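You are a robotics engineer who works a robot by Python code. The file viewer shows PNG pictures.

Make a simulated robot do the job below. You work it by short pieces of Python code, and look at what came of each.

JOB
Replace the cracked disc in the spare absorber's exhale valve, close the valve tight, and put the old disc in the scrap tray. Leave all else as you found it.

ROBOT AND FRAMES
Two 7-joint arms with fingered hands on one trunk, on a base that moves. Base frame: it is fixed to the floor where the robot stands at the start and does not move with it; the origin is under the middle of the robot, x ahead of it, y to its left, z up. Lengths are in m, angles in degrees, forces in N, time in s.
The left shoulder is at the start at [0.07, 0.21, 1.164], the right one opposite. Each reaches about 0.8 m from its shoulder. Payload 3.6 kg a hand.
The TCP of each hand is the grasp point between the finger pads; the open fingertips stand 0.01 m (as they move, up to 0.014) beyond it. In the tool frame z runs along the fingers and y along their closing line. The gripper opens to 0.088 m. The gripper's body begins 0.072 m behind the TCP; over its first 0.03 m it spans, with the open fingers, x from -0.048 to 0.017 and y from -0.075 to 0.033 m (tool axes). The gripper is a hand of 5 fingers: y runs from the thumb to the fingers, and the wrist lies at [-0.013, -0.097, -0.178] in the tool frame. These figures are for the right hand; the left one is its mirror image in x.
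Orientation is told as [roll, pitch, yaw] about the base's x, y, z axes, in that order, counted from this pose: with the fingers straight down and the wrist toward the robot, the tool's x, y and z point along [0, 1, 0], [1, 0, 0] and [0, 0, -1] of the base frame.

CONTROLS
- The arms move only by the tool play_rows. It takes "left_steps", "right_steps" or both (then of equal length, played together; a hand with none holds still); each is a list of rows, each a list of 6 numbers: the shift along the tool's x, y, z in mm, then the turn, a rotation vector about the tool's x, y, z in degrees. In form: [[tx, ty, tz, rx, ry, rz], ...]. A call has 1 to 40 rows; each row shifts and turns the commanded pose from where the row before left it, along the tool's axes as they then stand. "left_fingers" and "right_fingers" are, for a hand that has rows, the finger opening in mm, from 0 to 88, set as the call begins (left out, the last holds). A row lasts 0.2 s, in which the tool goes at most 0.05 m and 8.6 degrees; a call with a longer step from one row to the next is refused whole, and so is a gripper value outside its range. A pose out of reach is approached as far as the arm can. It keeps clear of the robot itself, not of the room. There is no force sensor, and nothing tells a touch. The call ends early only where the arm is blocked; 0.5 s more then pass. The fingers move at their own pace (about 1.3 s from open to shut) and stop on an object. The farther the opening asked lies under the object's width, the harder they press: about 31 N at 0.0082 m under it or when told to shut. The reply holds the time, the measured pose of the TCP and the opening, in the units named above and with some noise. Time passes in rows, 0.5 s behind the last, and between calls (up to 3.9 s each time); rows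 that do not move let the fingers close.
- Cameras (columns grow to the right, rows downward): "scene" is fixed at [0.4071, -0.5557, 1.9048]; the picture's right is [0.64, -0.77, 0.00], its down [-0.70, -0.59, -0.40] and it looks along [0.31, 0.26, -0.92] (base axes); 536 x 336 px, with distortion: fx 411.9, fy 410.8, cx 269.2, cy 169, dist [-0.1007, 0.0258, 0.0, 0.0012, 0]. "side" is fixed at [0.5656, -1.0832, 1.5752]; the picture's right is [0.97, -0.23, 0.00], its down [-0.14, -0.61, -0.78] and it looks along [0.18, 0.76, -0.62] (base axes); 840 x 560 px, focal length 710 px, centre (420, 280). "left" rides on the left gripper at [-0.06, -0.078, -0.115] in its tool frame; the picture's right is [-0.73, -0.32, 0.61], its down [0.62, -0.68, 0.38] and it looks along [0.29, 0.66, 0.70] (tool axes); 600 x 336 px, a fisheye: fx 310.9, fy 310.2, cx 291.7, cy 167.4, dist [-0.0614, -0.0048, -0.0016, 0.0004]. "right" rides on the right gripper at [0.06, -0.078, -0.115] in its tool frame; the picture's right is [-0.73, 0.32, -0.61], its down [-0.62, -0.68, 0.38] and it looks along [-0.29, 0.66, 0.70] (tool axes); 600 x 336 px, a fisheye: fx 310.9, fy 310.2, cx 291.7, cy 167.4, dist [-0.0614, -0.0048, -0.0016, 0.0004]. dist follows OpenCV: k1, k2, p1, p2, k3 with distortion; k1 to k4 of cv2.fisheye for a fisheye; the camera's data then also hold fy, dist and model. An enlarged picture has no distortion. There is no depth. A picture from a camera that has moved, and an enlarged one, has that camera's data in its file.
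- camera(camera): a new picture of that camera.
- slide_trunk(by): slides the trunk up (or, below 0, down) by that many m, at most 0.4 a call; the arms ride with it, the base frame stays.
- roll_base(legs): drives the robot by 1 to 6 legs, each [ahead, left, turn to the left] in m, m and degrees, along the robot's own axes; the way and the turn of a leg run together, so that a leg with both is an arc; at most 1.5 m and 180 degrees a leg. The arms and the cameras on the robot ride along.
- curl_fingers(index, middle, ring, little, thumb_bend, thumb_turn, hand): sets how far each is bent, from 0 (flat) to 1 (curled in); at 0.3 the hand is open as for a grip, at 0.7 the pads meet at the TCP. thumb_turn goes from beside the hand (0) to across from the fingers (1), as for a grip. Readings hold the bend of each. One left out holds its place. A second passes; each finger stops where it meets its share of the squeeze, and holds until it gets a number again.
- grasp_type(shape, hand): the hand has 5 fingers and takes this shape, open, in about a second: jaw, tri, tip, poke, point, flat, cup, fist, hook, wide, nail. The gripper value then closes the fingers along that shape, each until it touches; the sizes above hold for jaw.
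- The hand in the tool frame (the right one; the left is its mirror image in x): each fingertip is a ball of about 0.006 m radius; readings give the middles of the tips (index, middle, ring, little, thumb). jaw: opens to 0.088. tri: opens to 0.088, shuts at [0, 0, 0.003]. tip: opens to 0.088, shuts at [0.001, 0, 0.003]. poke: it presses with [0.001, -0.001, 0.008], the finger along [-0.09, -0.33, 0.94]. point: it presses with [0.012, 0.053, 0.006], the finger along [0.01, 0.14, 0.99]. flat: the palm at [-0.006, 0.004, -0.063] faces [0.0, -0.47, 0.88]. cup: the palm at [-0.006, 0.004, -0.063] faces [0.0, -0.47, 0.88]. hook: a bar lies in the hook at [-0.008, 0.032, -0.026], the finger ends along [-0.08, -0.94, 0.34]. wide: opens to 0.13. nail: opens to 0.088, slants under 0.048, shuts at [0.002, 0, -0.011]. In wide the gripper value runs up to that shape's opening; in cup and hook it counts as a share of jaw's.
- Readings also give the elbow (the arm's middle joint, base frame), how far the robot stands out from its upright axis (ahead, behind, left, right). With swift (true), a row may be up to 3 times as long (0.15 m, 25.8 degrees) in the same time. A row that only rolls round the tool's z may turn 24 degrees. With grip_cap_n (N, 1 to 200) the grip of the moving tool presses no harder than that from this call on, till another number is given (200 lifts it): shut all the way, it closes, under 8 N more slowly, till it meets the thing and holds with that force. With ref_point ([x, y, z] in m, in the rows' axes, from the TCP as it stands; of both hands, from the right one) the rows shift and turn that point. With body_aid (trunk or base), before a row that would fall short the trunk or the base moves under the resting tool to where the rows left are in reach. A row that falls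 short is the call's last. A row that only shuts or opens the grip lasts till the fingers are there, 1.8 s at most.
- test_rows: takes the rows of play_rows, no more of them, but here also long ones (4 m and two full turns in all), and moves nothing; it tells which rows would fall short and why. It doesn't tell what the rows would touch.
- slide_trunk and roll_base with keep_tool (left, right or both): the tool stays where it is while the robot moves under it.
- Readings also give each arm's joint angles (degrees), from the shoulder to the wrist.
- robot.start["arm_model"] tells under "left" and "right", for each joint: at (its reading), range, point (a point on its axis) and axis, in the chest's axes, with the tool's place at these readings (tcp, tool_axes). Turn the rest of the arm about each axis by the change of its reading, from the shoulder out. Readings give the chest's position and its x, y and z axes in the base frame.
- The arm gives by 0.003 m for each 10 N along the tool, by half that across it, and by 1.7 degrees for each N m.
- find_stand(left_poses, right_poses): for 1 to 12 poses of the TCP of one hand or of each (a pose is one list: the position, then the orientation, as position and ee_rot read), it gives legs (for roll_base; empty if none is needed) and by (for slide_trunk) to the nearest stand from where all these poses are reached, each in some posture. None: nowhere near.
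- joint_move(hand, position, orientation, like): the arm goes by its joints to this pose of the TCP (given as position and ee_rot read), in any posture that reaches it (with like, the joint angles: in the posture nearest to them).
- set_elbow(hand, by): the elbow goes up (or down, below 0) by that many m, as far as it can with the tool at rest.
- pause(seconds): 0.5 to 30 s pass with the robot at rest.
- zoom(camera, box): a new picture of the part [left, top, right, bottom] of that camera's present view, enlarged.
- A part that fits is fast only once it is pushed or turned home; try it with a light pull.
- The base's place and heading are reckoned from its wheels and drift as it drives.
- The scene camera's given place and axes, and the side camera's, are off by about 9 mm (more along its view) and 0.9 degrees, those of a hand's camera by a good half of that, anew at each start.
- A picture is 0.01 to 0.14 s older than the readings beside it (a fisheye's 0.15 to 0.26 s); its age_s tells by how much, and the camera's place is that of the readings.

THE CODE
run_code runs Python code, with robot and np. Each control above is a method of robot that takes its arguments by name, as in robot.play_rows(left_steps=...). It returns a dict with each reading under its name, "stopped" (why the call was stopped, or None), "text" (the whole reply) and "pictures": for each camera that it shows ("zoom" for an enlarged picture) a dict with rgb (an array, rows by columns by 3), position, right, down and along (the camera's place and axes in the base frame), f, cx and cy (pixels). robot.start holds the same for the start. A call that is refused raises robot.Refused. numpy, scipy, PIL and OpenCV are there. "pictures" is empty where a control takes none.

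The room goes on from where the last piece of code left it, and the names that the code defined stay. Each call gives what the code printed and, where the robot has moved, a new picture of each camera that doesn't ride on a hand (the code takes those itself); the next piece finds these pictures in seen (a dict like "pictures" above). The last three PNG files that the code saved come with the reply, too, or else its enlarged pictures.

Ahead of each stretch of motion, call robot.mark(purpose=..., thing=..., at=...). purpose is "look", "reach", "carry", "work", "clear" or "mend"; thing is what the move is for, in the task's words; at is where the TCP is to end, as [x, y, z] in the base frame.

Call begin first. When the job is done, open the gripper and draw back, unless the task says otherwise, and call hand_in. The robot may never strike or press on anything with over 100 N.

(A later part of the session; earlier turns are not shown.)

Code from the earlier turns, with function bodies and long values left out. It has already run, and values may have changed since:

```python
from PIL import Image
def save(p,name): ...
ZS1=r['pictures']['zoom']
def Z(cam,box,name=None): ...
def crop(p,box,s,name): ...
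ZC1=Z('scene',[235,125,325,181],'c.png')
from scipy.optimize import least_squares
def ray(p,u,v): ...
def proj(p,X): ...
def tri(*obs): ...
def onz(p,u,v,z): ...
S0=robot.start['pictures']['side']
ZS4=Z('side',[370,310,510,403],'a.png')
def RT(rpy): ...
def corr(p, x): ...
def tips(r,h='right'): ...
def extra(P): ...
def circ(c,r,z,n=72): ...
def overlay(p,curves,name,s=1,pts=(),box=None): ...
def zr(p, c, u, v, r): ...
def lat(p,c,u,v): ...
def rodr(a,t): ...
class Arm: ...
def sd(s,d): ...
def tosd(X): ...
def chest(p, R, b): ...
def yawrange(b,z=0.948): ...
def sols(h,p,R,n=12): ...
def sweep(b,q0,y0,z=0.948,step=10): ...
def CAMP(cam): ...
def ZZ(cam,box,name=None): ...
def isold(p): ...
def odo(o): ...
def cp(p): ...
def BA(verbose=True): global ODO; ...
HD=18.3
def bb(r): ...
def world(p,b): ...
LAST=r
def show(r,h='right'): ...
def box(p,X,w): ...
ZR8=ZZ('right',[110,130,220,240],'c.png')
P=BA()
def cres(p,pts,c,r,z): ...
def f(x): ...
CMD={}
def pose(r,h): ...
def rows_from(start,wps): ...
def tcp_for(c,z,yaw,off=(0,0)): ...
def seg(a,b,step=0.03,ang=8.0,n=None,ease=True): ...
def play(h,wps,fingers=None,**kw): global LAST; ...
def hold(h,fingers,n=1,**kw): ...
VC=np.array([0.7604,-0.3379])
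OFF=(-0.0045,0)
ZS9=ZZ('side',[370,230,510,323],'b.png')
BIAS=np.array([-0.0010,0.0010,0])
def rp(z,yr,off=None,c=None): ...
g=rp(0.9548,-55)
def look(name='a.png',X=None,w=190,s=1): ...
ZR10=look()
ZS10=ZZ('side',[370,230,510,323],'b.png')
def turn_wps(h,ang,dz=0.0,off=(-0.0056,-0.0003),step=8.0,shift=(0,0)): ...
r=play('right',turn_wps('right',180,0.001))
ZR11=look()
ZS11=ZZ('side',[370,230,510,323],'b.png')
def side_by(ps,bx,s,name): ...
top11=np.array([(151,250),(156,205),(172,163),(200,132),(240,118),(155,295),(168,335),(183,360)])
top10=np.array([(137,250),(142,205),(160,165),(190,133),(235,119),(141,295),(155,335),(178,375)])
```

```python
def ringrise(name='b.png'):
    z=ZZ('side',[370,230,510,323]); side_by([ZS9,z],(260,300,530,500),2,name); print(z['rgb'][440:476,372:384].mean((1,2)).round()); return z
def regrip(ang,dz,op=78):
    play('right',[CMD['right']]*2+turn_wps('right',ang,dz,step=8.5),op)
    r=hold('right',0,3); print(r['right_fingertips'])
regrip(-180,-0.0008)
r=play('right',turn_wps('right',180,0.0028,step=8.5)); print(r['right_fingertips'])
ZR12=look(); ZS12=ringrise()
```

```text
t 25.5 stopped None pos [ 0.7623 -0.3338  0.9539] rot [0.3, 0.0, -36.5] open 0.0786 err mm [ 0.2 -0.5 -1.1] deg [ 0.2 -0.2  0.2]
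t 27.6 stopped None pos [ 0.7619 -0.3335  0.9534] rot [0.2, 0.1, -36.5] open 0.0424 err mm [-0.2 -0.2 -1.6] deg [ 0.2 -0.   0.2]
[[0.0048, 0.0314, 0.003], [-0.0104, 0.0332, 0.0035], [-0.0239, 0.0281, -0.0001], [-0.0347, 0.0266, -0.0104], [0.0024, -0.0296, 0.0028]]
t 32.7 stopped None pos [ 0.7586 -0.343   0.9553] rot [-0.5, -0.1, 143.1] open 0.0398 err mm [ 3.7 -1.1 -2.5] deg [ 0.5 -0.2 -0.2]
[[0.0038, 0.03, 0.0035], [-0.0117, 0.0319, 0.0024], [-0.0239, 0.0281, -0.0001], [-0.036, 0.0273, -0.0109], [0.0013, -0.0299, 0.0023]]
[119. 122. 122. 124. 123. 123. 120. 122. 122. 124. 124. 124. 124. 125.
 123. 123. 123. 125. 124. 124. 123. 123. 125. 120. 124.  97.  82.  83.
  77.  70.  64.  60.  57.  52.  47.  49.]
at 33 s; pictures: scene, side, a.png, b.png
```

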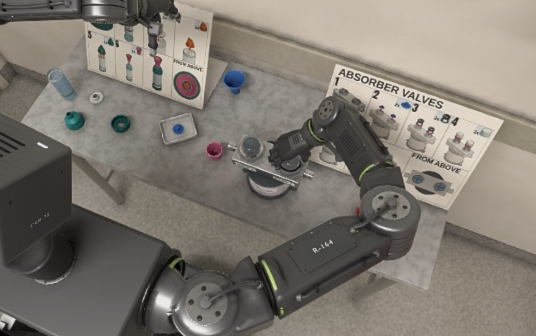

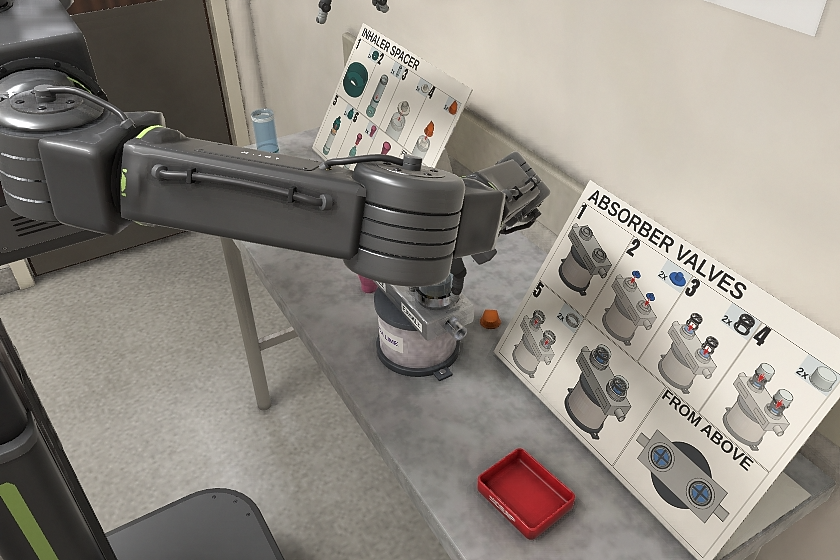

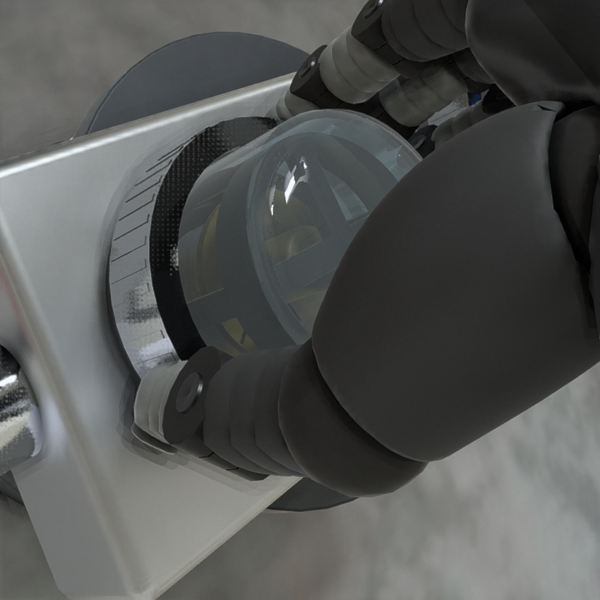

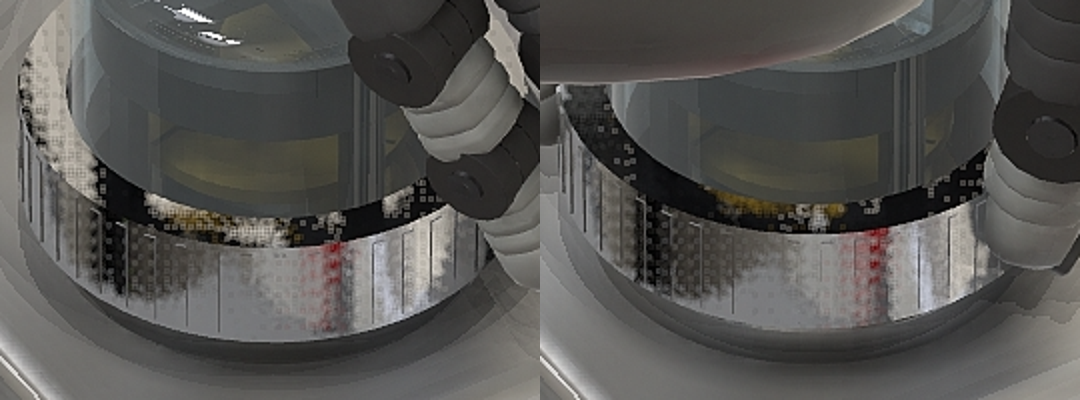

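```python
side_by([ZS9,ZS11,ZS12],(340,380,450,500),4,'a.png')
def edge(p,x0,x1,y0,y1):
    pr=p['rgb'][y0:y1,x0:x1].mean((1,2)); g=np.abs(np.diff(pr)); i=g.argmax(); w=g[max(i-1,0):i+2]; return round(y0+max(i-1,0)+0.5+(w*np.arange(len(w))).sum()/w.sum(),1)
for p in (ZS9,ZS11,ZS12): print([edge(p,x,x+4,410,432) for x in(372,380,410)],[edge(p,x,x+4,455,475) for x in(372,385,400,410)])
print(proj(cp(ZS9),[[*VC,0.95],[*VC,0.951]]))
print(LAST['text'])
```

```text
[np.float64(422.4), np.float64(423.5), np.float64(422.7)] [np.float64(469.6), np.float64(470.4), np.float64(470.4), np.float64(470.3)]
[np.float64(418.7), np.float64(419.5), np.float64(419.6)] [np.float64(466.3), np.float64(467.6), np.float64(467.6), np.float64(466.4)]
[np.float64(415.5), np.float64(416.5), np.float64(416.2)] [np.float64(464.4), np.float64(465.4), np.float64(463.6), np.float64(463.5)]
[[398.8736 367.1552]
 [398.8895 363.8243]]
clock: 32.7
left_position: [0.7101, -0.0417, 1.2472]
left_ee_rot: [0.1, 0.2, 18.4]
left_opening: 0.0876
left_shape: jaw
left_bend: [0.3, 0.3, 0.3, 0.3, 0.3, 0.97]
left_fingertips: [[-0.0045, 0.0489, 0.0026], [0.0093, 0.0507, 0.0031], [0.0234, 0.0497, 0.0002], [0.036, 0.0478, -0.0157], [-0.0002, -0.0505, 0.0013]]
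left_joint angles: [118.2, 37.8, -96.6, 110.0, 79.1, -81.2, 73.4]
left_elbow: [0.4116, 0.1557, 1.4016]
right_position: [0.7586, -0.343, 0.9553]
right_ee_rot: [-0.5, -0.1, 143.1]
right_opening: 0.0398
right_shape: jaw
right_bend: [0.48, 0.46, 0.5, 0.53, 0.55, 0.99]
right_fingertips: [[0.0038, 0.03, 0.0035], [-0.0117, 0.0319, 0.0024], [-0.0239, 0.0281, -0.0001], [-0.036, 0.0273, -0.0109], [0.0013, -0.0299, 0.0023]]
right_joint angles: [83.8, 47.1, -107.5, 83.0, 127.8, -70.5, -102.7]
right_elbow: [0.6573, -0.5979, 1.2459]
right joints allow a turn about the tool's z of: [60.0, -60.0]
trunk travel left (down, up): [-0.819, 0.121]
robot x, y, heading: [0.2425, -0.2983, 18.3]
stands out: [0.589, 0.267, 0.438, 0.489]
chest position: [0.2512, -0.2953, 1.2798]
chest axes: [[0.9487, 0.3162, -0.0051], [-0.3162, 0.9487, 0.0006], [0.005, 0.0011, 1.0]]
at 33 s; pictures: a.png
```

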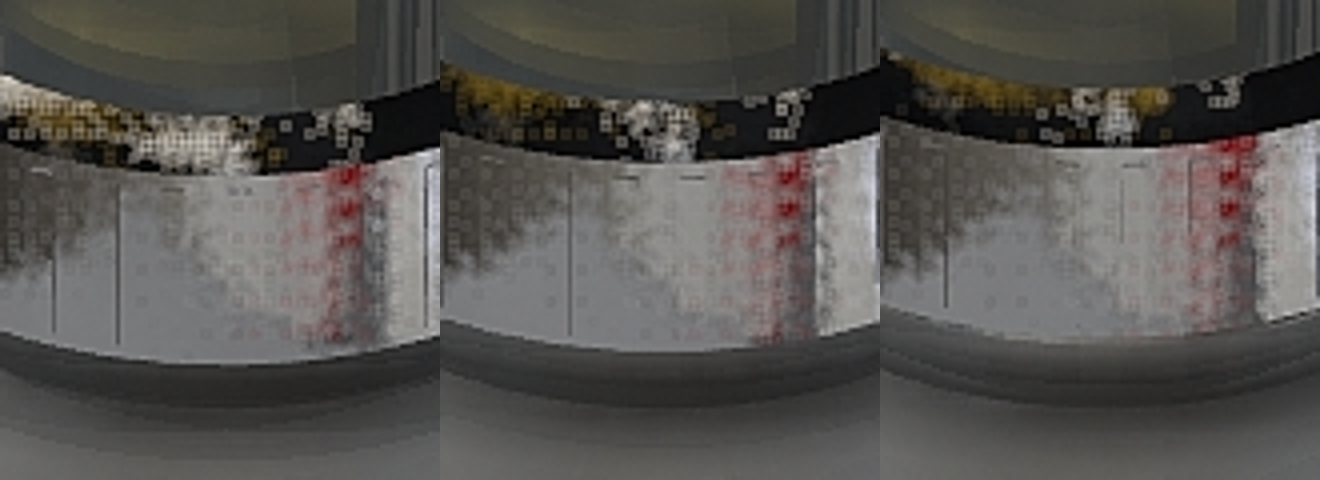

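```python
def rise():
    z=ZZ('side',[370,230,510,323]); side_by([ZS9,z],(260,300,530,500),2,'b.png')
    e=[edge(z,x,x+4,385,432) for x in(380,410)]; print('ring rise mm',(423.5-e[0])/3.33,(422.7-e[1])/3.33); return z
regrip(-180,-0.0015)
r=play('right',turn_wps('right',180,0.0035,step=8.5)); print(r['right_fingertips'])
ZR13=look(); ZS13=rise()
```

```text
t 39.2 stopped None pos [ 0.7622 -0.3337  0.9554] rot [0.2, 0.0, -36.4] open 0.076 err mm [ 0.1 -0.4 -0.9] deg [ 0.2 -0.1  0.3]
t 41.0 stopped None pos [ 0.7618 -0.3332  0.9552] rot [0.1, 0.1, -36.4] open 0.0415 err mm [-0.3  0.1 -1.1] deg [0.1 0.  0.3]
[[0.0049, 0.0314, 0.0028], [-0.0103, 0.0338, 0.003], [-0.0233, 0.0289, -0.0002], [-0.0363, 0.0279, -0.0113], [0.0015, -0.0291, 0.0023]]
t 46.1 stopped None pos [ 0.7571 -0.3416  0.957 ] rot [0.0, -0.3, 143.0] open 0.0392 err mm [ 2.2  0.3 -2.8] deg [ 0.2  0.2 -0.3]
[[0.0048, 0.0295, 0.0026], [-0.0109, 0.0323, 0.0027], [-0.0237, 0.0269, -0.0006], [-0.0363, 0.0279, -0.0113], [0.002, -0.031, 0.0031]]
ring rise mm 3.303303303303303 3.0630630630630598
at 46 s; pictures: scene, side, a.png, b.png
```

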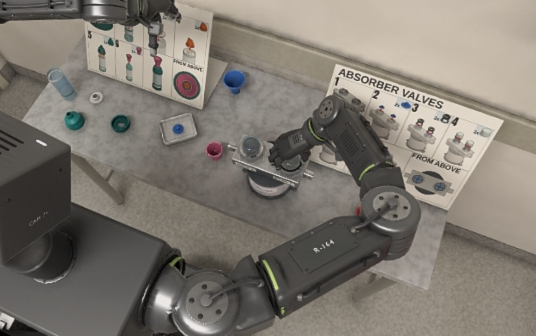

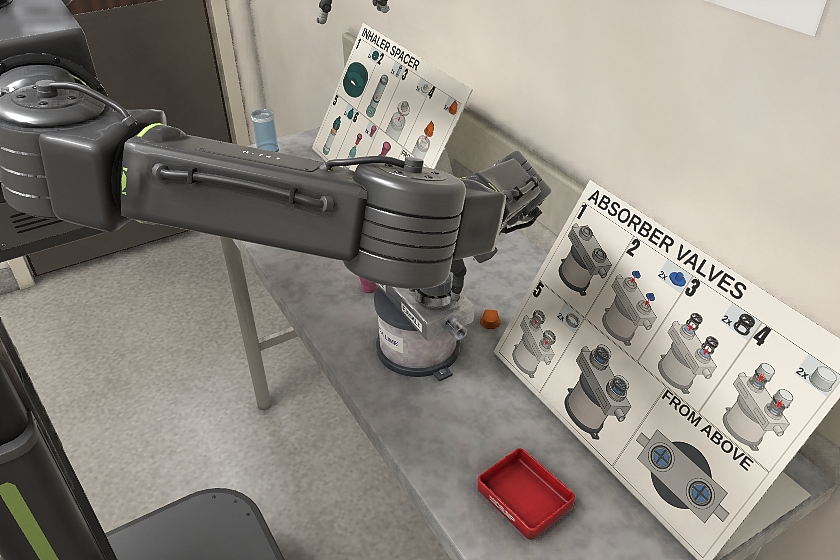

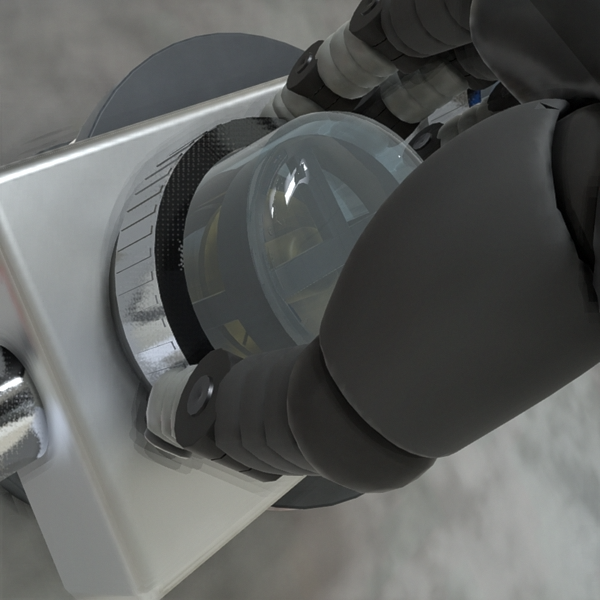

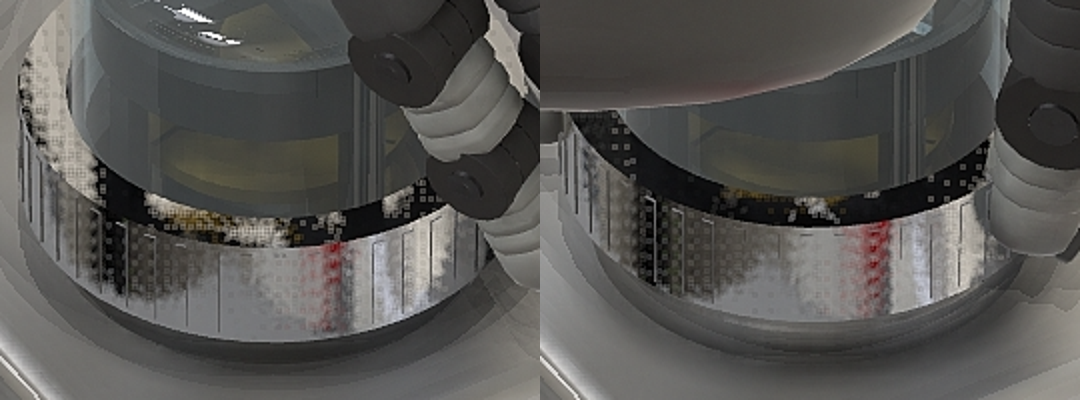

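```python
regrip(-180,-0.0025)
r=play('right',turn_wps('right',180,0.004,step=8.5)); print(r['right_fingertips'])
ZR14=look(); ZS14=rise()
```

```text
t 52.7 stopped None pos [ 0.7618 -0.3343  0.9561] rot [0.2, 0.0, -36.4] open 0.0776 err mm [-0.3 -1.  -1.2] deg [ 0.2 -0.1  0.3]
t 54.7 stopped None pos [ 0.7615 -0.3344  0.9562] rot [0.2, 0.3, -36.2] open 0.0418 err mm [-0.6 -1.1 -1.1] deg [0.3 0.1 0.5]
[[0.0055, 0.0319, 0.0032], [-0.0105, 0.0332, 0.0029], [-0.0228, 0.0275, 0.0004], [-0.0358, 0.0257, -0.0097], [0.0006, -0.03, 0.0022]]
t 59.8 stopped None pos [ 0.7573 -0.3418  0.9594] rot [-0.2, -0.2, 143.1] open 0.0392 err mm [ 2.4  0.1 -1.9] deg [ 0.3  0.  -0.2]
[[0.0048, 0.0291, 0.0026], [-0.0105, 0.0313, 0.0034], [-0.0232, 0.0262, -0.0001], [-0.0358, 0.0257, -0.0097], [0.0003, -0.0308, 0.0027]]
ring rise mm 4.174174174174167 3.9639639639639603
at 60 s; pictures: scene, side, a.png, b.png
```

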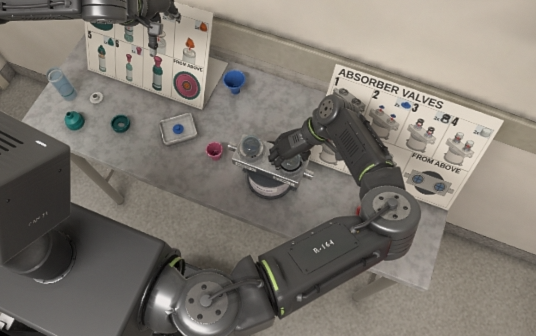

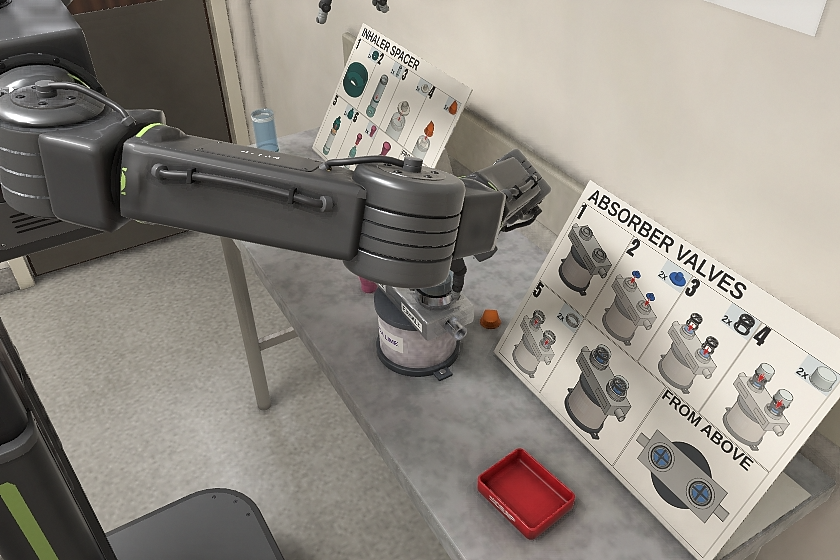

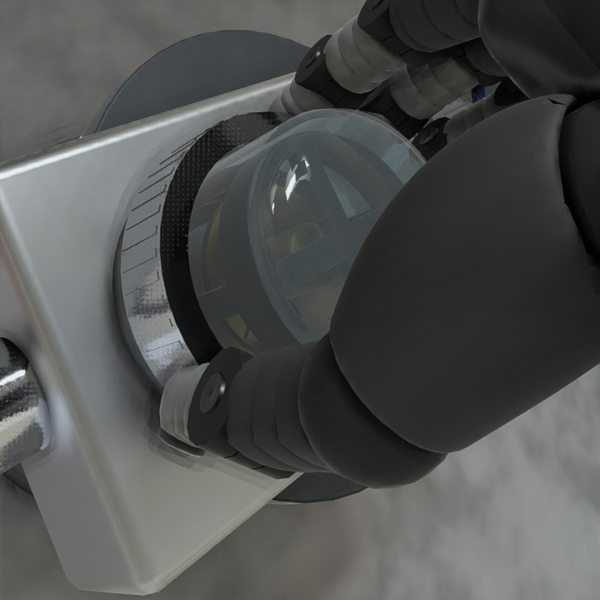

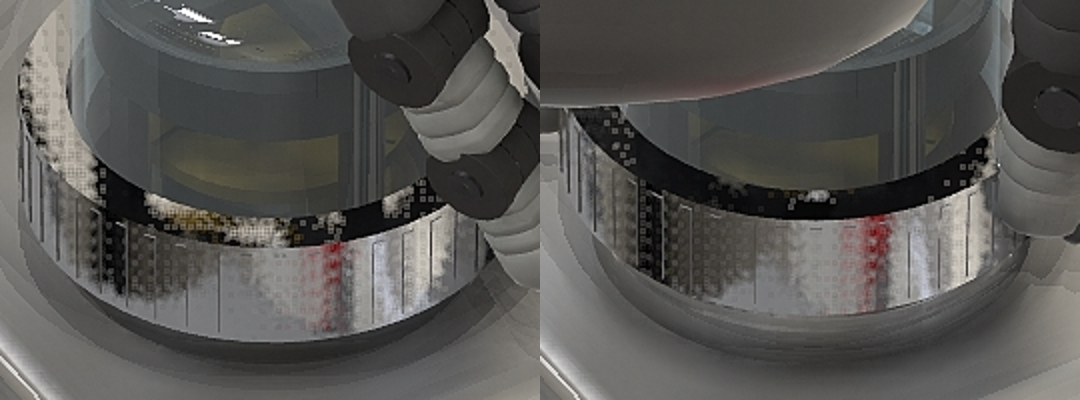

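```python
regrip(-180,-0.003)
r=play('right',turn_wps('right',180,0.0035,step=8.5)); print(r['right_fingertips'])
ZR15=look(); ZS15=rise()
```

```text
t 66.4 stopped None pos [ 0.7602 -0.3323  0.9597] rot [0.1, 0.1, -36.5] open 0.0774 err mm [-1.9  1.   1.4] deg [0.1 0.  0.2]
t 68.4 stopped None pos [ 0.7607 -0.3326  0.9598] rot [0.1, 0.1, -36.3] open 0.0416 err mm [-1.4  0.7  1.5] deg [0.1 0.  0.4]
[[0.0061, 0.0321, 0.0021], [-0.0094, 0.033, 0.0025], [-0.0229, 0.0285, 0.0007], [-0.0366, 0.027, -0.0104], [0.0009, -0.0281, 0.0023]]
t 73.6 stopped None pos [ 0.7543 -0.343   0.9629] rot [-0.1, -0.1, 143.5] open 0.0396 err mm [-0.6 -1.1  1.1] deg [0.1 0.  0.2]
[[0.006, 0.0301, 0.0035], [-0.0103, 0.0322, 0.0046], [-0.0248, 0.0274, 0.0], [-0.0366, 0.027, -0.0104], [0.0004, -0.0296, 0.0031]]
ring rise mm 6.966966966966964 7.47747747747747
at 74 s; pictures: scene, side, a.png, b.png
```

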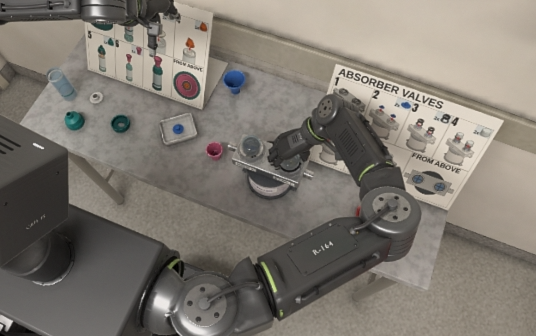

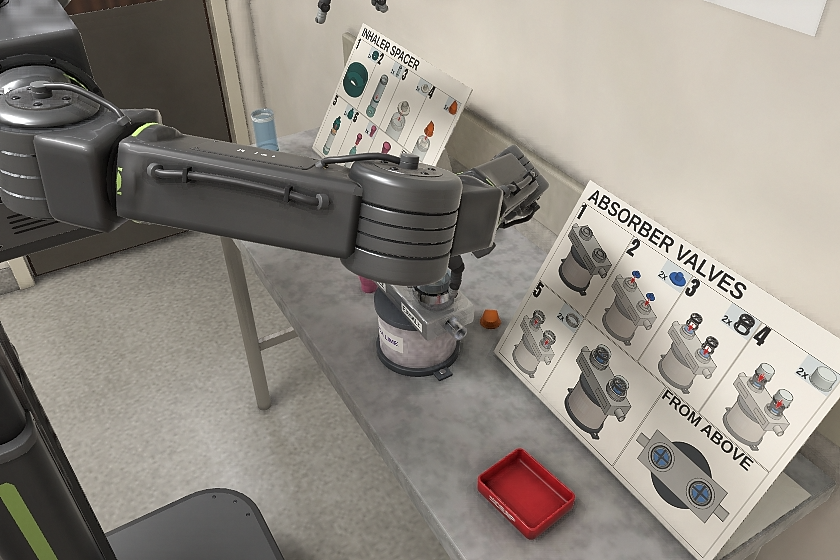

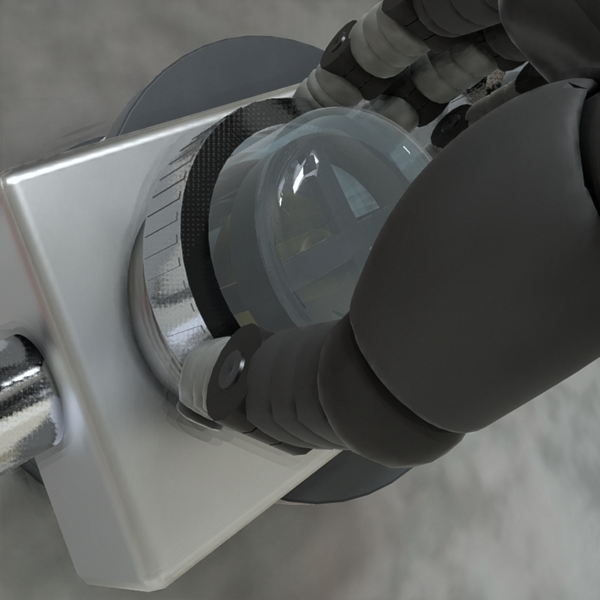

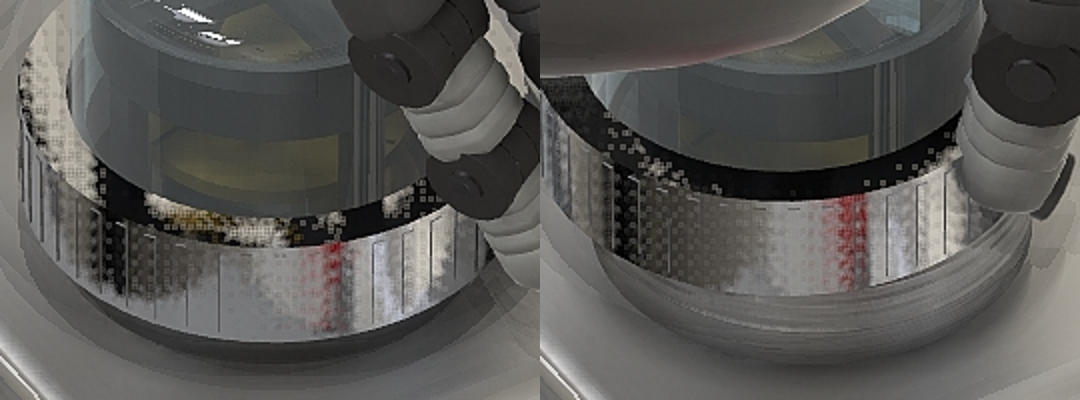

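```python
overlay(ZS15,[circ(VC,0.0298,0.964),circ(VC,0.0298,0.950),circ(VC,0.0237,0.980),circ(VC,0.021,0.975)],'a.png',3,box=(230,200,570,500))
ZC15=ZZ('scene',[250,135,340,191]); overlay(ZC15,[circ(VC,0.0298,0.964),circ(VC,0.0298,0.950),circ(VC,0.0237,0.980)],'b.png',4,box=(120,40,360,280))
overlay(ZR15,[circ(VC,0.0298,0.964),circ(VC,0.0298,0.950),circ(VC,0.0237,0.980),circ(VC,0.021,0.975)],'c.png',3,box=(100,60,460,440))
```

```text
at 74 s; pictures: a.png, b.png, c.png
```

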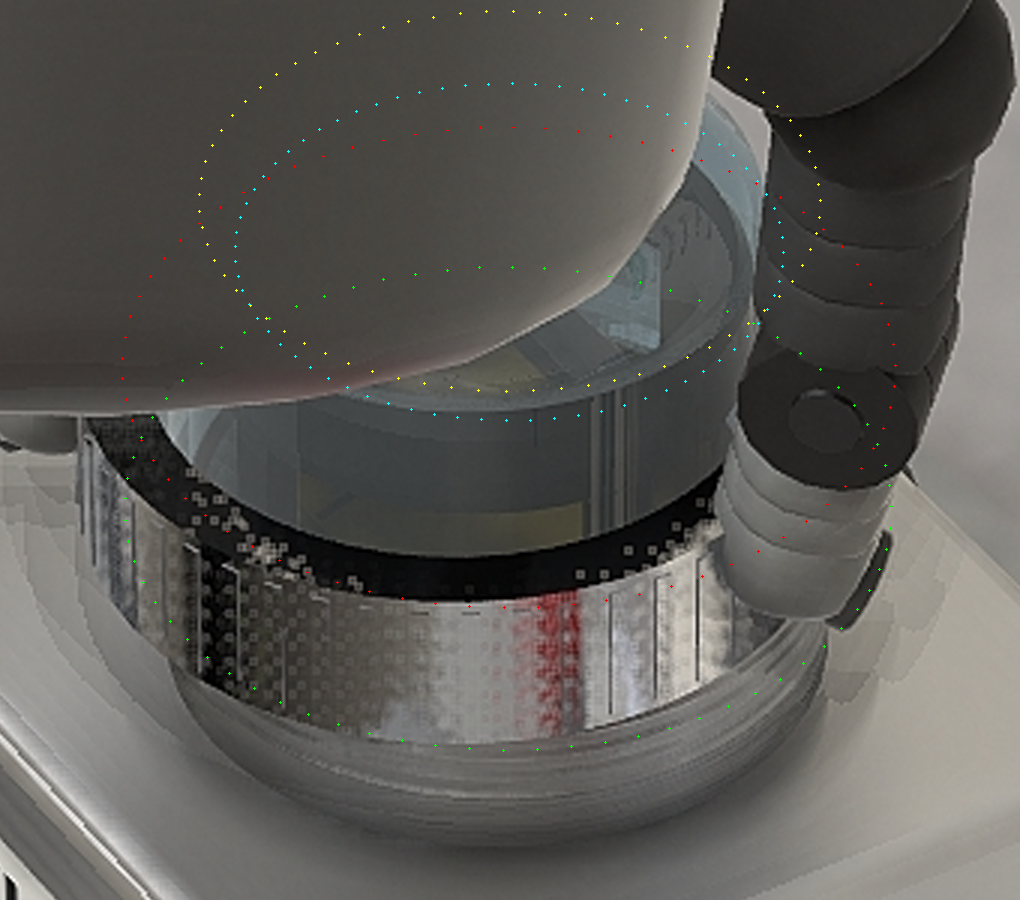

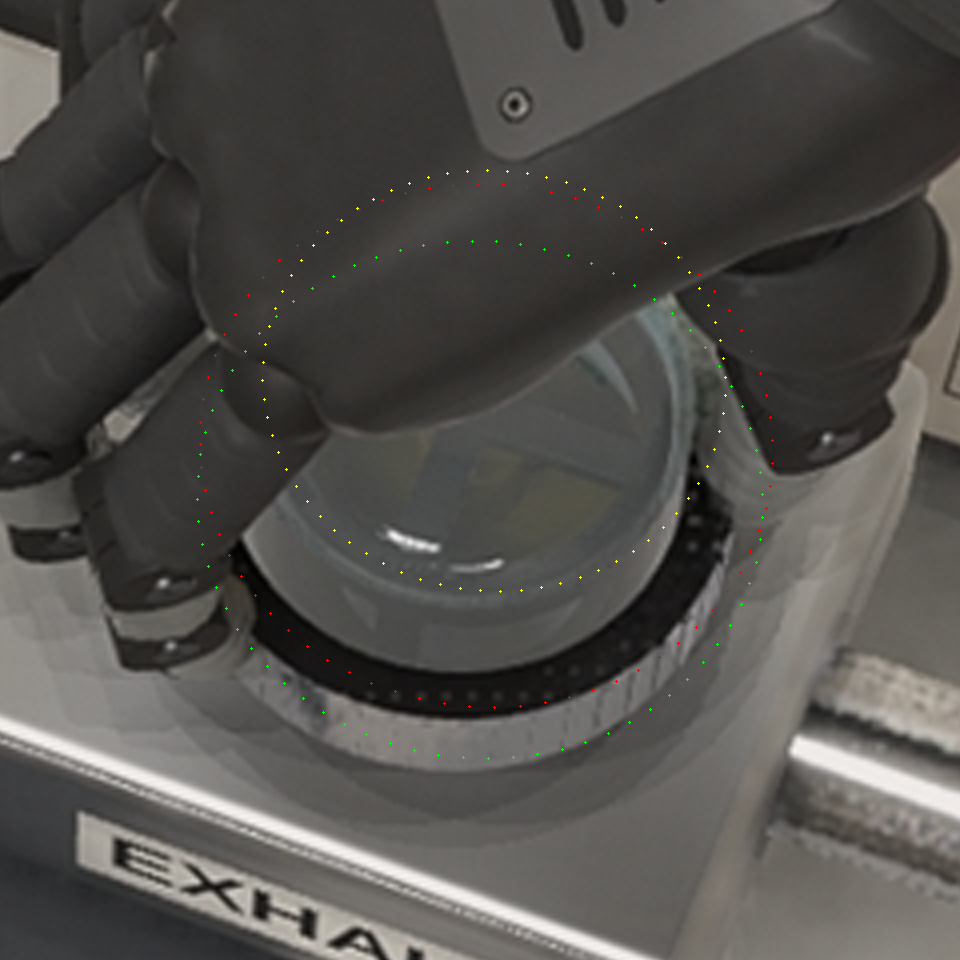

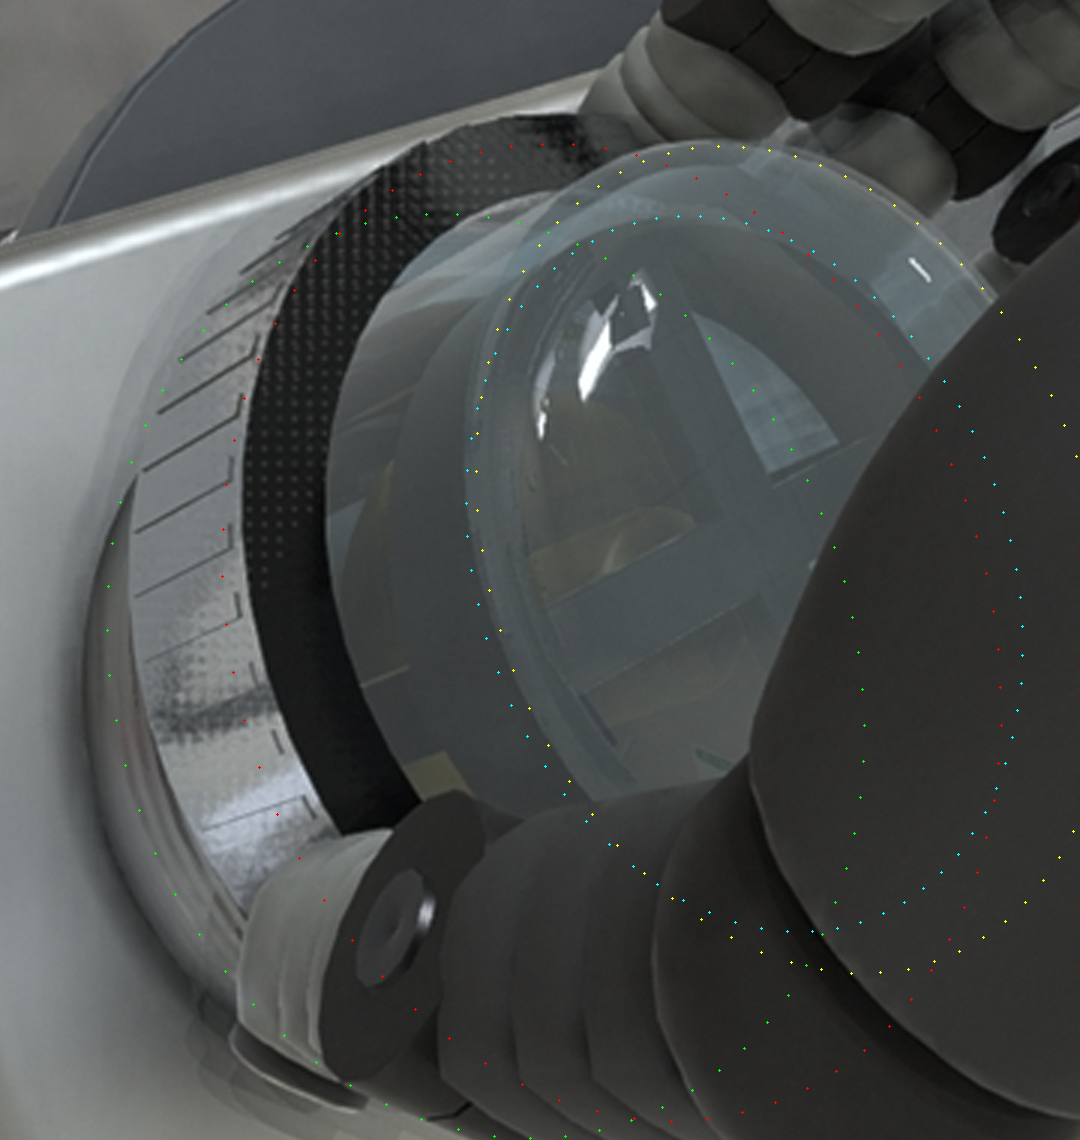

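```python
def mv(h,d): p,R=CMD[h]; return (p+np.array(d),R)
robot.mark(purpose='carry',thing='exhale valve ring',at=[0.757,-0.344,1.01])
p,R=CMD['right']; sh=np.array([0.0027,-0.0015,0])
wp=[(p+sh*0.6,R),(p+sh+[0,0,0.001],R)]+[(p+sh+[0,0,dz],R) for dz in(0.004,0.008,0.013,0.019,0.026,0.034,0.042,0.048)]
r=play('right',wp); print(r['right_fingertips'])
ZR16=look(X=[*VC,0.985],w=230); ZS16=ZZ('side',[370,230,510,323],'b.png')
ca=(P['boltR']+P['boltL'])/2
print('foot',lat(ZS4,ca,38,225),lat(ZS4,ca,541,230),zr(ZS4,ca,290,402,0.0665))
print('orange',tri((cp(ZS1),722,496),(cp(ZR8),168,250),(cp(ZC1),329,94)))
print('scrap corners',[tosd(P[k]) for k in('scrapFL','scrapBL','scrapFR','scrapBR','card2')])
```

```text
t 76.2 stopped None pos [ 0.7569 -0.3442  1.0099] rot [0.0, 0.0, 143.5] open 0.0395 err mm [-0.7 -0.8  0.1] deg [0.  0.  0.2]
[[0.006, 0.0301, 0.0035], [-0.0103, 0.0322, 0.0046], [-0.0248, 0.0274, 0.0], [-0.0366, 0.027, -0.0104], [0.0004, -0.0296, 0.0031]]
foot 0.0657 -0.0664 [0.8021, 0.6648]
orange (array([ 0.8722, -0.2595,  0.8   ]), [0.2, 0.4, 0.6])
scrap corners [(np.float64(0.218), np.float64(0.074)), (np.float64(0.209), np.float64(0.145)), (np.float64(0.312), np.float64(0.085)), (np.float64(0.302), np.float64(0.159)), (np.float64(0.027), np.float64(0.236))]
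at 76 s; pictures: scene, side, a.png, b.png
```

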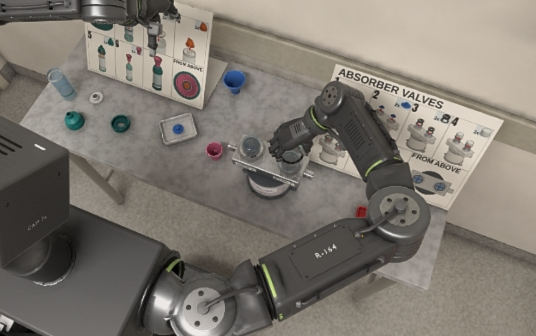

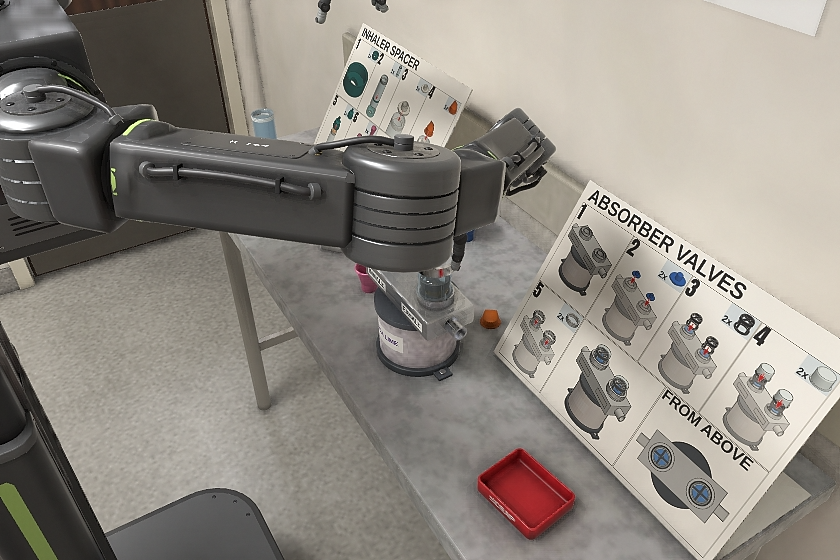

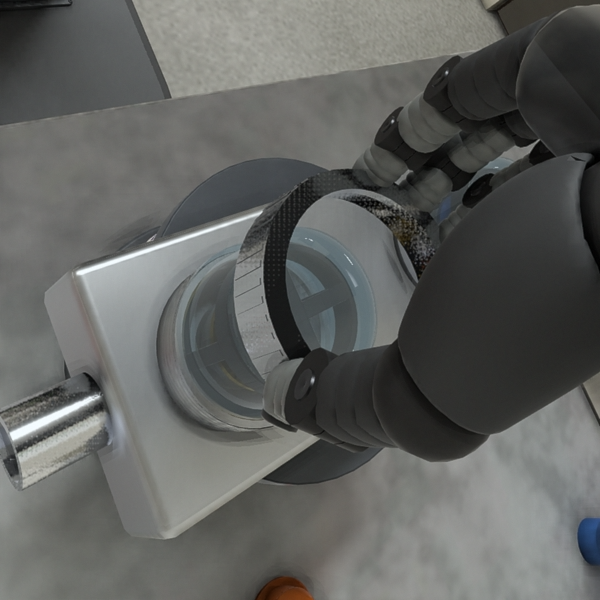

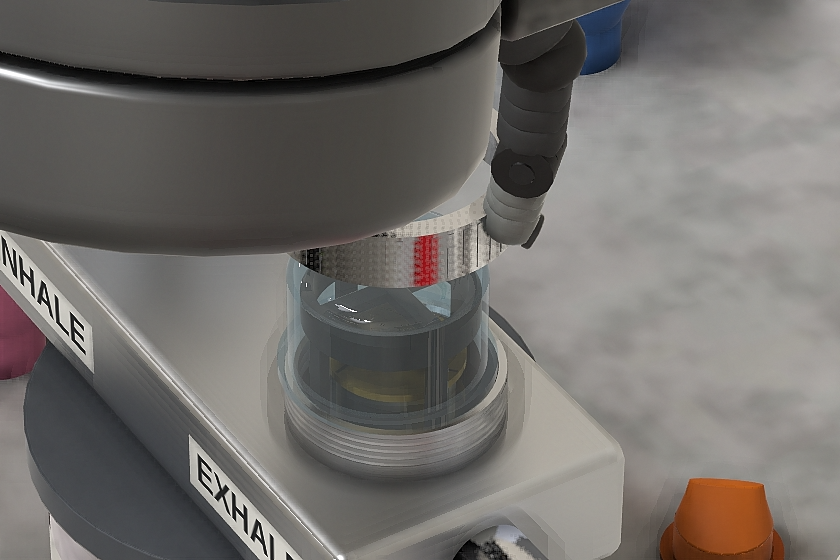

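```python
V=VC.copy()
def yaw_of(R): y=R[:,1]; return np.degrees(np.arctan2(y[1],y[0]))
def path(h,vias,smooth=2):
    # vias: (pos, yaw_abs, step m/row); tool stays vertical
    p,R=CMD[h]; y=yaw_of(R); pts=[np.r_[p,y]]; T=[0]
    for q,yy,st in vias:
        v=np.r_[q,yy]; T.append(T[-1]+max(np.linalg.norm(v[:3]-pts[-1][:3])/st,abs(v[3]-pts[-1][3])/8.0,0.5)); pts.append(v)
    n=int(np.ceil(T[-1])); ts=np.linspace(0,T[-1],n+1); A=np.stack([np.interp(ts,T,np.array(pts)[:,k]) for k in range(4)],1)
    for _ in range(smooth):
        B=np.r_[A[:1],A,A[-1:]]; A=(B[:-1]+B[1:])/2
    return [(a[:3],RT([0,0,a[3]])) for a in A[1:]]
def at(c,z,yaw,off): return tcp_for(c,z,yaw,off)[0]
YW=HD+10
SP={'ring':sd(0.095,0.06),'dome':sd(0.17,0.058),'cage':sd(0.135,0.15)}; print(SP)
OR=(-0.006,0)
wp=path('right',[(at(sd(0.085,0.07),1.0,HD+25,OR),HD+25,0.03),(at(SP['ring'],0.93,YW,OR),YW,0.035),(at(SP['ring'],0.85,YW,OR),YW,0.035),(at(SP['ring'],0.822,YW,OR),YW,0.015)])
print(len(wp),robot.test_rows(right_steps=rows_from(CMD['right'],wp))['text'])
robot.mark(purpose='carry',thing='exhale valve ring',at=[float(x) for x in at(SP['ring'],0.814,YW,OR)])
r=play('right',wp); show(r)
ZR17=look(X=[*SP['ring'],0.82],w=200); ZS17=ZZ('side',box(S0,[*SP['ring'],0.82],140),'b.png')
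```

```text
{'ring': array([ 0.7066, -0.4549]), 'dome': array([ 0.7276, -0.527 ]), 'cage': array([ 0.8045, -0.4655])}
21 every row is in reach
right fingertips at the last pose, as now bent (base frame): [[0.727, -0.431, 0.82], [0.736, -0.443, 0.819], [0.738, -0.458, 0.823], [0.744, -0.468, 0.833], [0.676, -0.463, 0.82]]
t 81.4 stopped None pos [ 0.7017 -0.4496  0.8223] rot [0.1, 0.0, 28.4] open 0.0393 err mm [-2.1  0.1  0.3] deg [0.1 0.  0.1]
{'clock': 81.4, 'stopped': None, 'right_position': [0.7017, -0.4496, 0.8223], 'right_ee_rot': [0.1, 0.0, 28.4], 'right_opening': 0.0393, 'right_joint angles': [64.0, 70.0, -120.8, 114.9, -5.0, -36.8, 95.9], 'right_bend': [0.49, 0.46, 0.5, 0.53, 0.55, 1.0], 'right_fingertips': [[0.006, 0.0301, 0.0035], [-0.0103, 0.0322, 0.0046], [-0.0247, 0.0277, -0.0004], [-0.0366, 0.027, -0.0104], [0.0004, -0.0296, 0.0031]], 'chest position': [0.2488, -0.2972, 1.2815]}
at 81 s; pictures: scene, side, a.png, b.png
```

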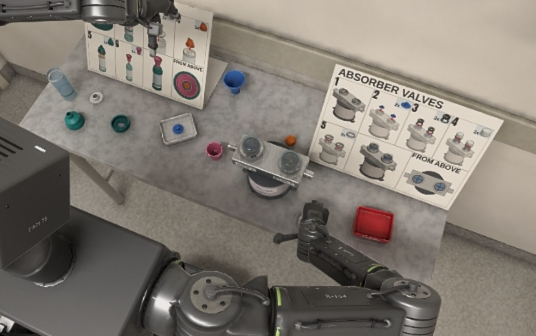

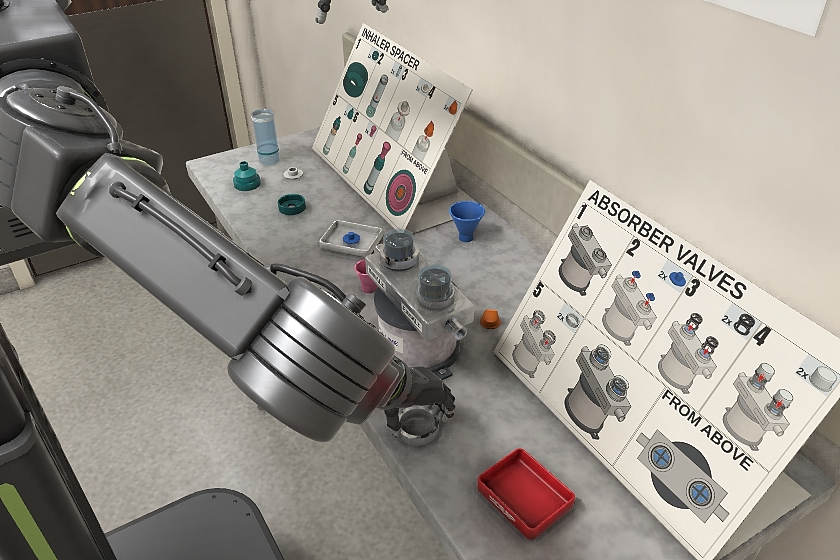

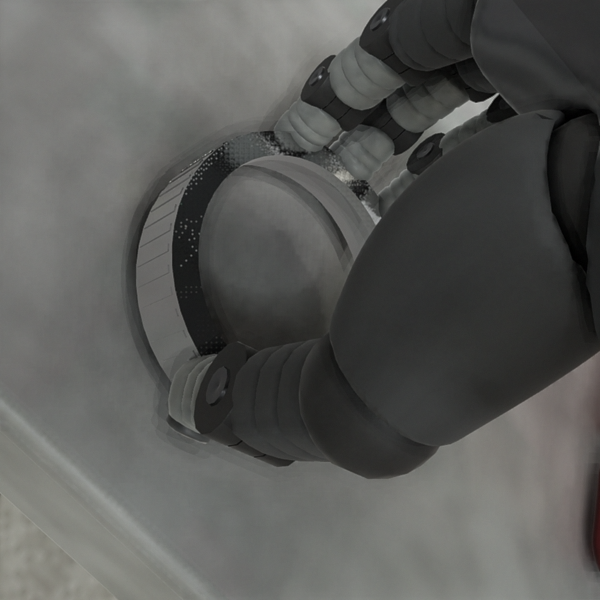

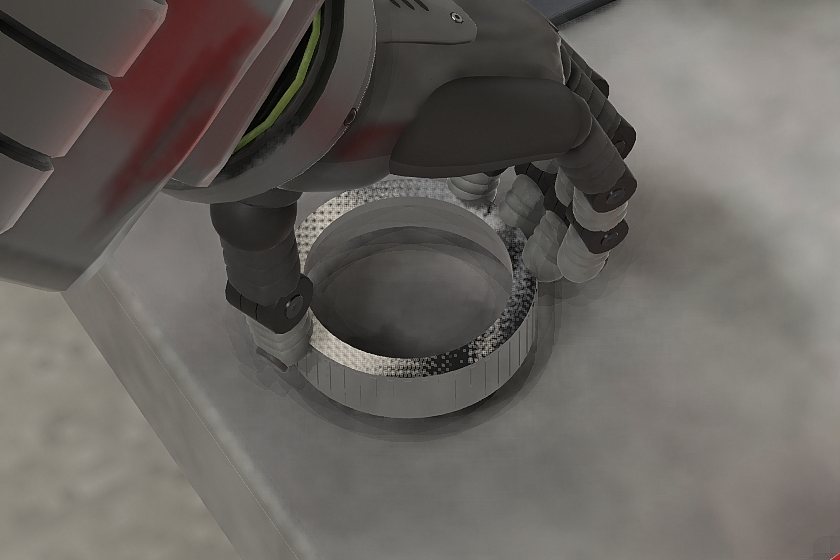

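```python
r=play('right',[mv('right',[0,0,-0.004]),mv('right',[0,0,-0.007]),mv('right',[0,0,-0.0087])])
PUT={'ring':CMD['right']}; PUTM={'ring':pose(r,'right')}
robot.mark(purpose='clear',thing='exhale valve ring',at=[float(x) for x in CMD['right'][0]])
ZS18a=ZZ('side',box(S0,[*SP['ring'],0.82],140))
r=hold('right',76,2)
ZS18=ZZ('side',box(S0,[*SP['ring'],0.82],140)); side_by([ZS17,ZS18a,ZS18],(220,160,640,460),1,'a.png')
ZS19=ZZ('side',[370,230,510,323]); ZC19=ZZ('scene',[250,135,340,191])
cv_=[circ(VC,0.0265,0.9495),circ(VC,0.0237,0.980),circ(VC,0.021,0.975)]
overlay(ZS19,cv_,'b.png',3,box=(250,190,550,500)); overlay(ZC19,cv_,'c.png',4,box=(140,30,340,230))
```

```text
t 82.4 stopped None pos [ 0.7038 -0.4484  0.8138] rot [0.1, 0.0, 28.4] open 0.0392 err mm [0.  1.3 0.5] deg [0.1 0.  0.1]
t 84.2 stopped None pos [ 0.7032 -0.449   0.813 ] rot [0.1, 0.0, 28.4] open 0.077 err mm [-0.6  0.7 -0.3] deg [0.1 0.  0.1]
at 84 s; pictures: scene, side, a.png, b.png, c.png
```

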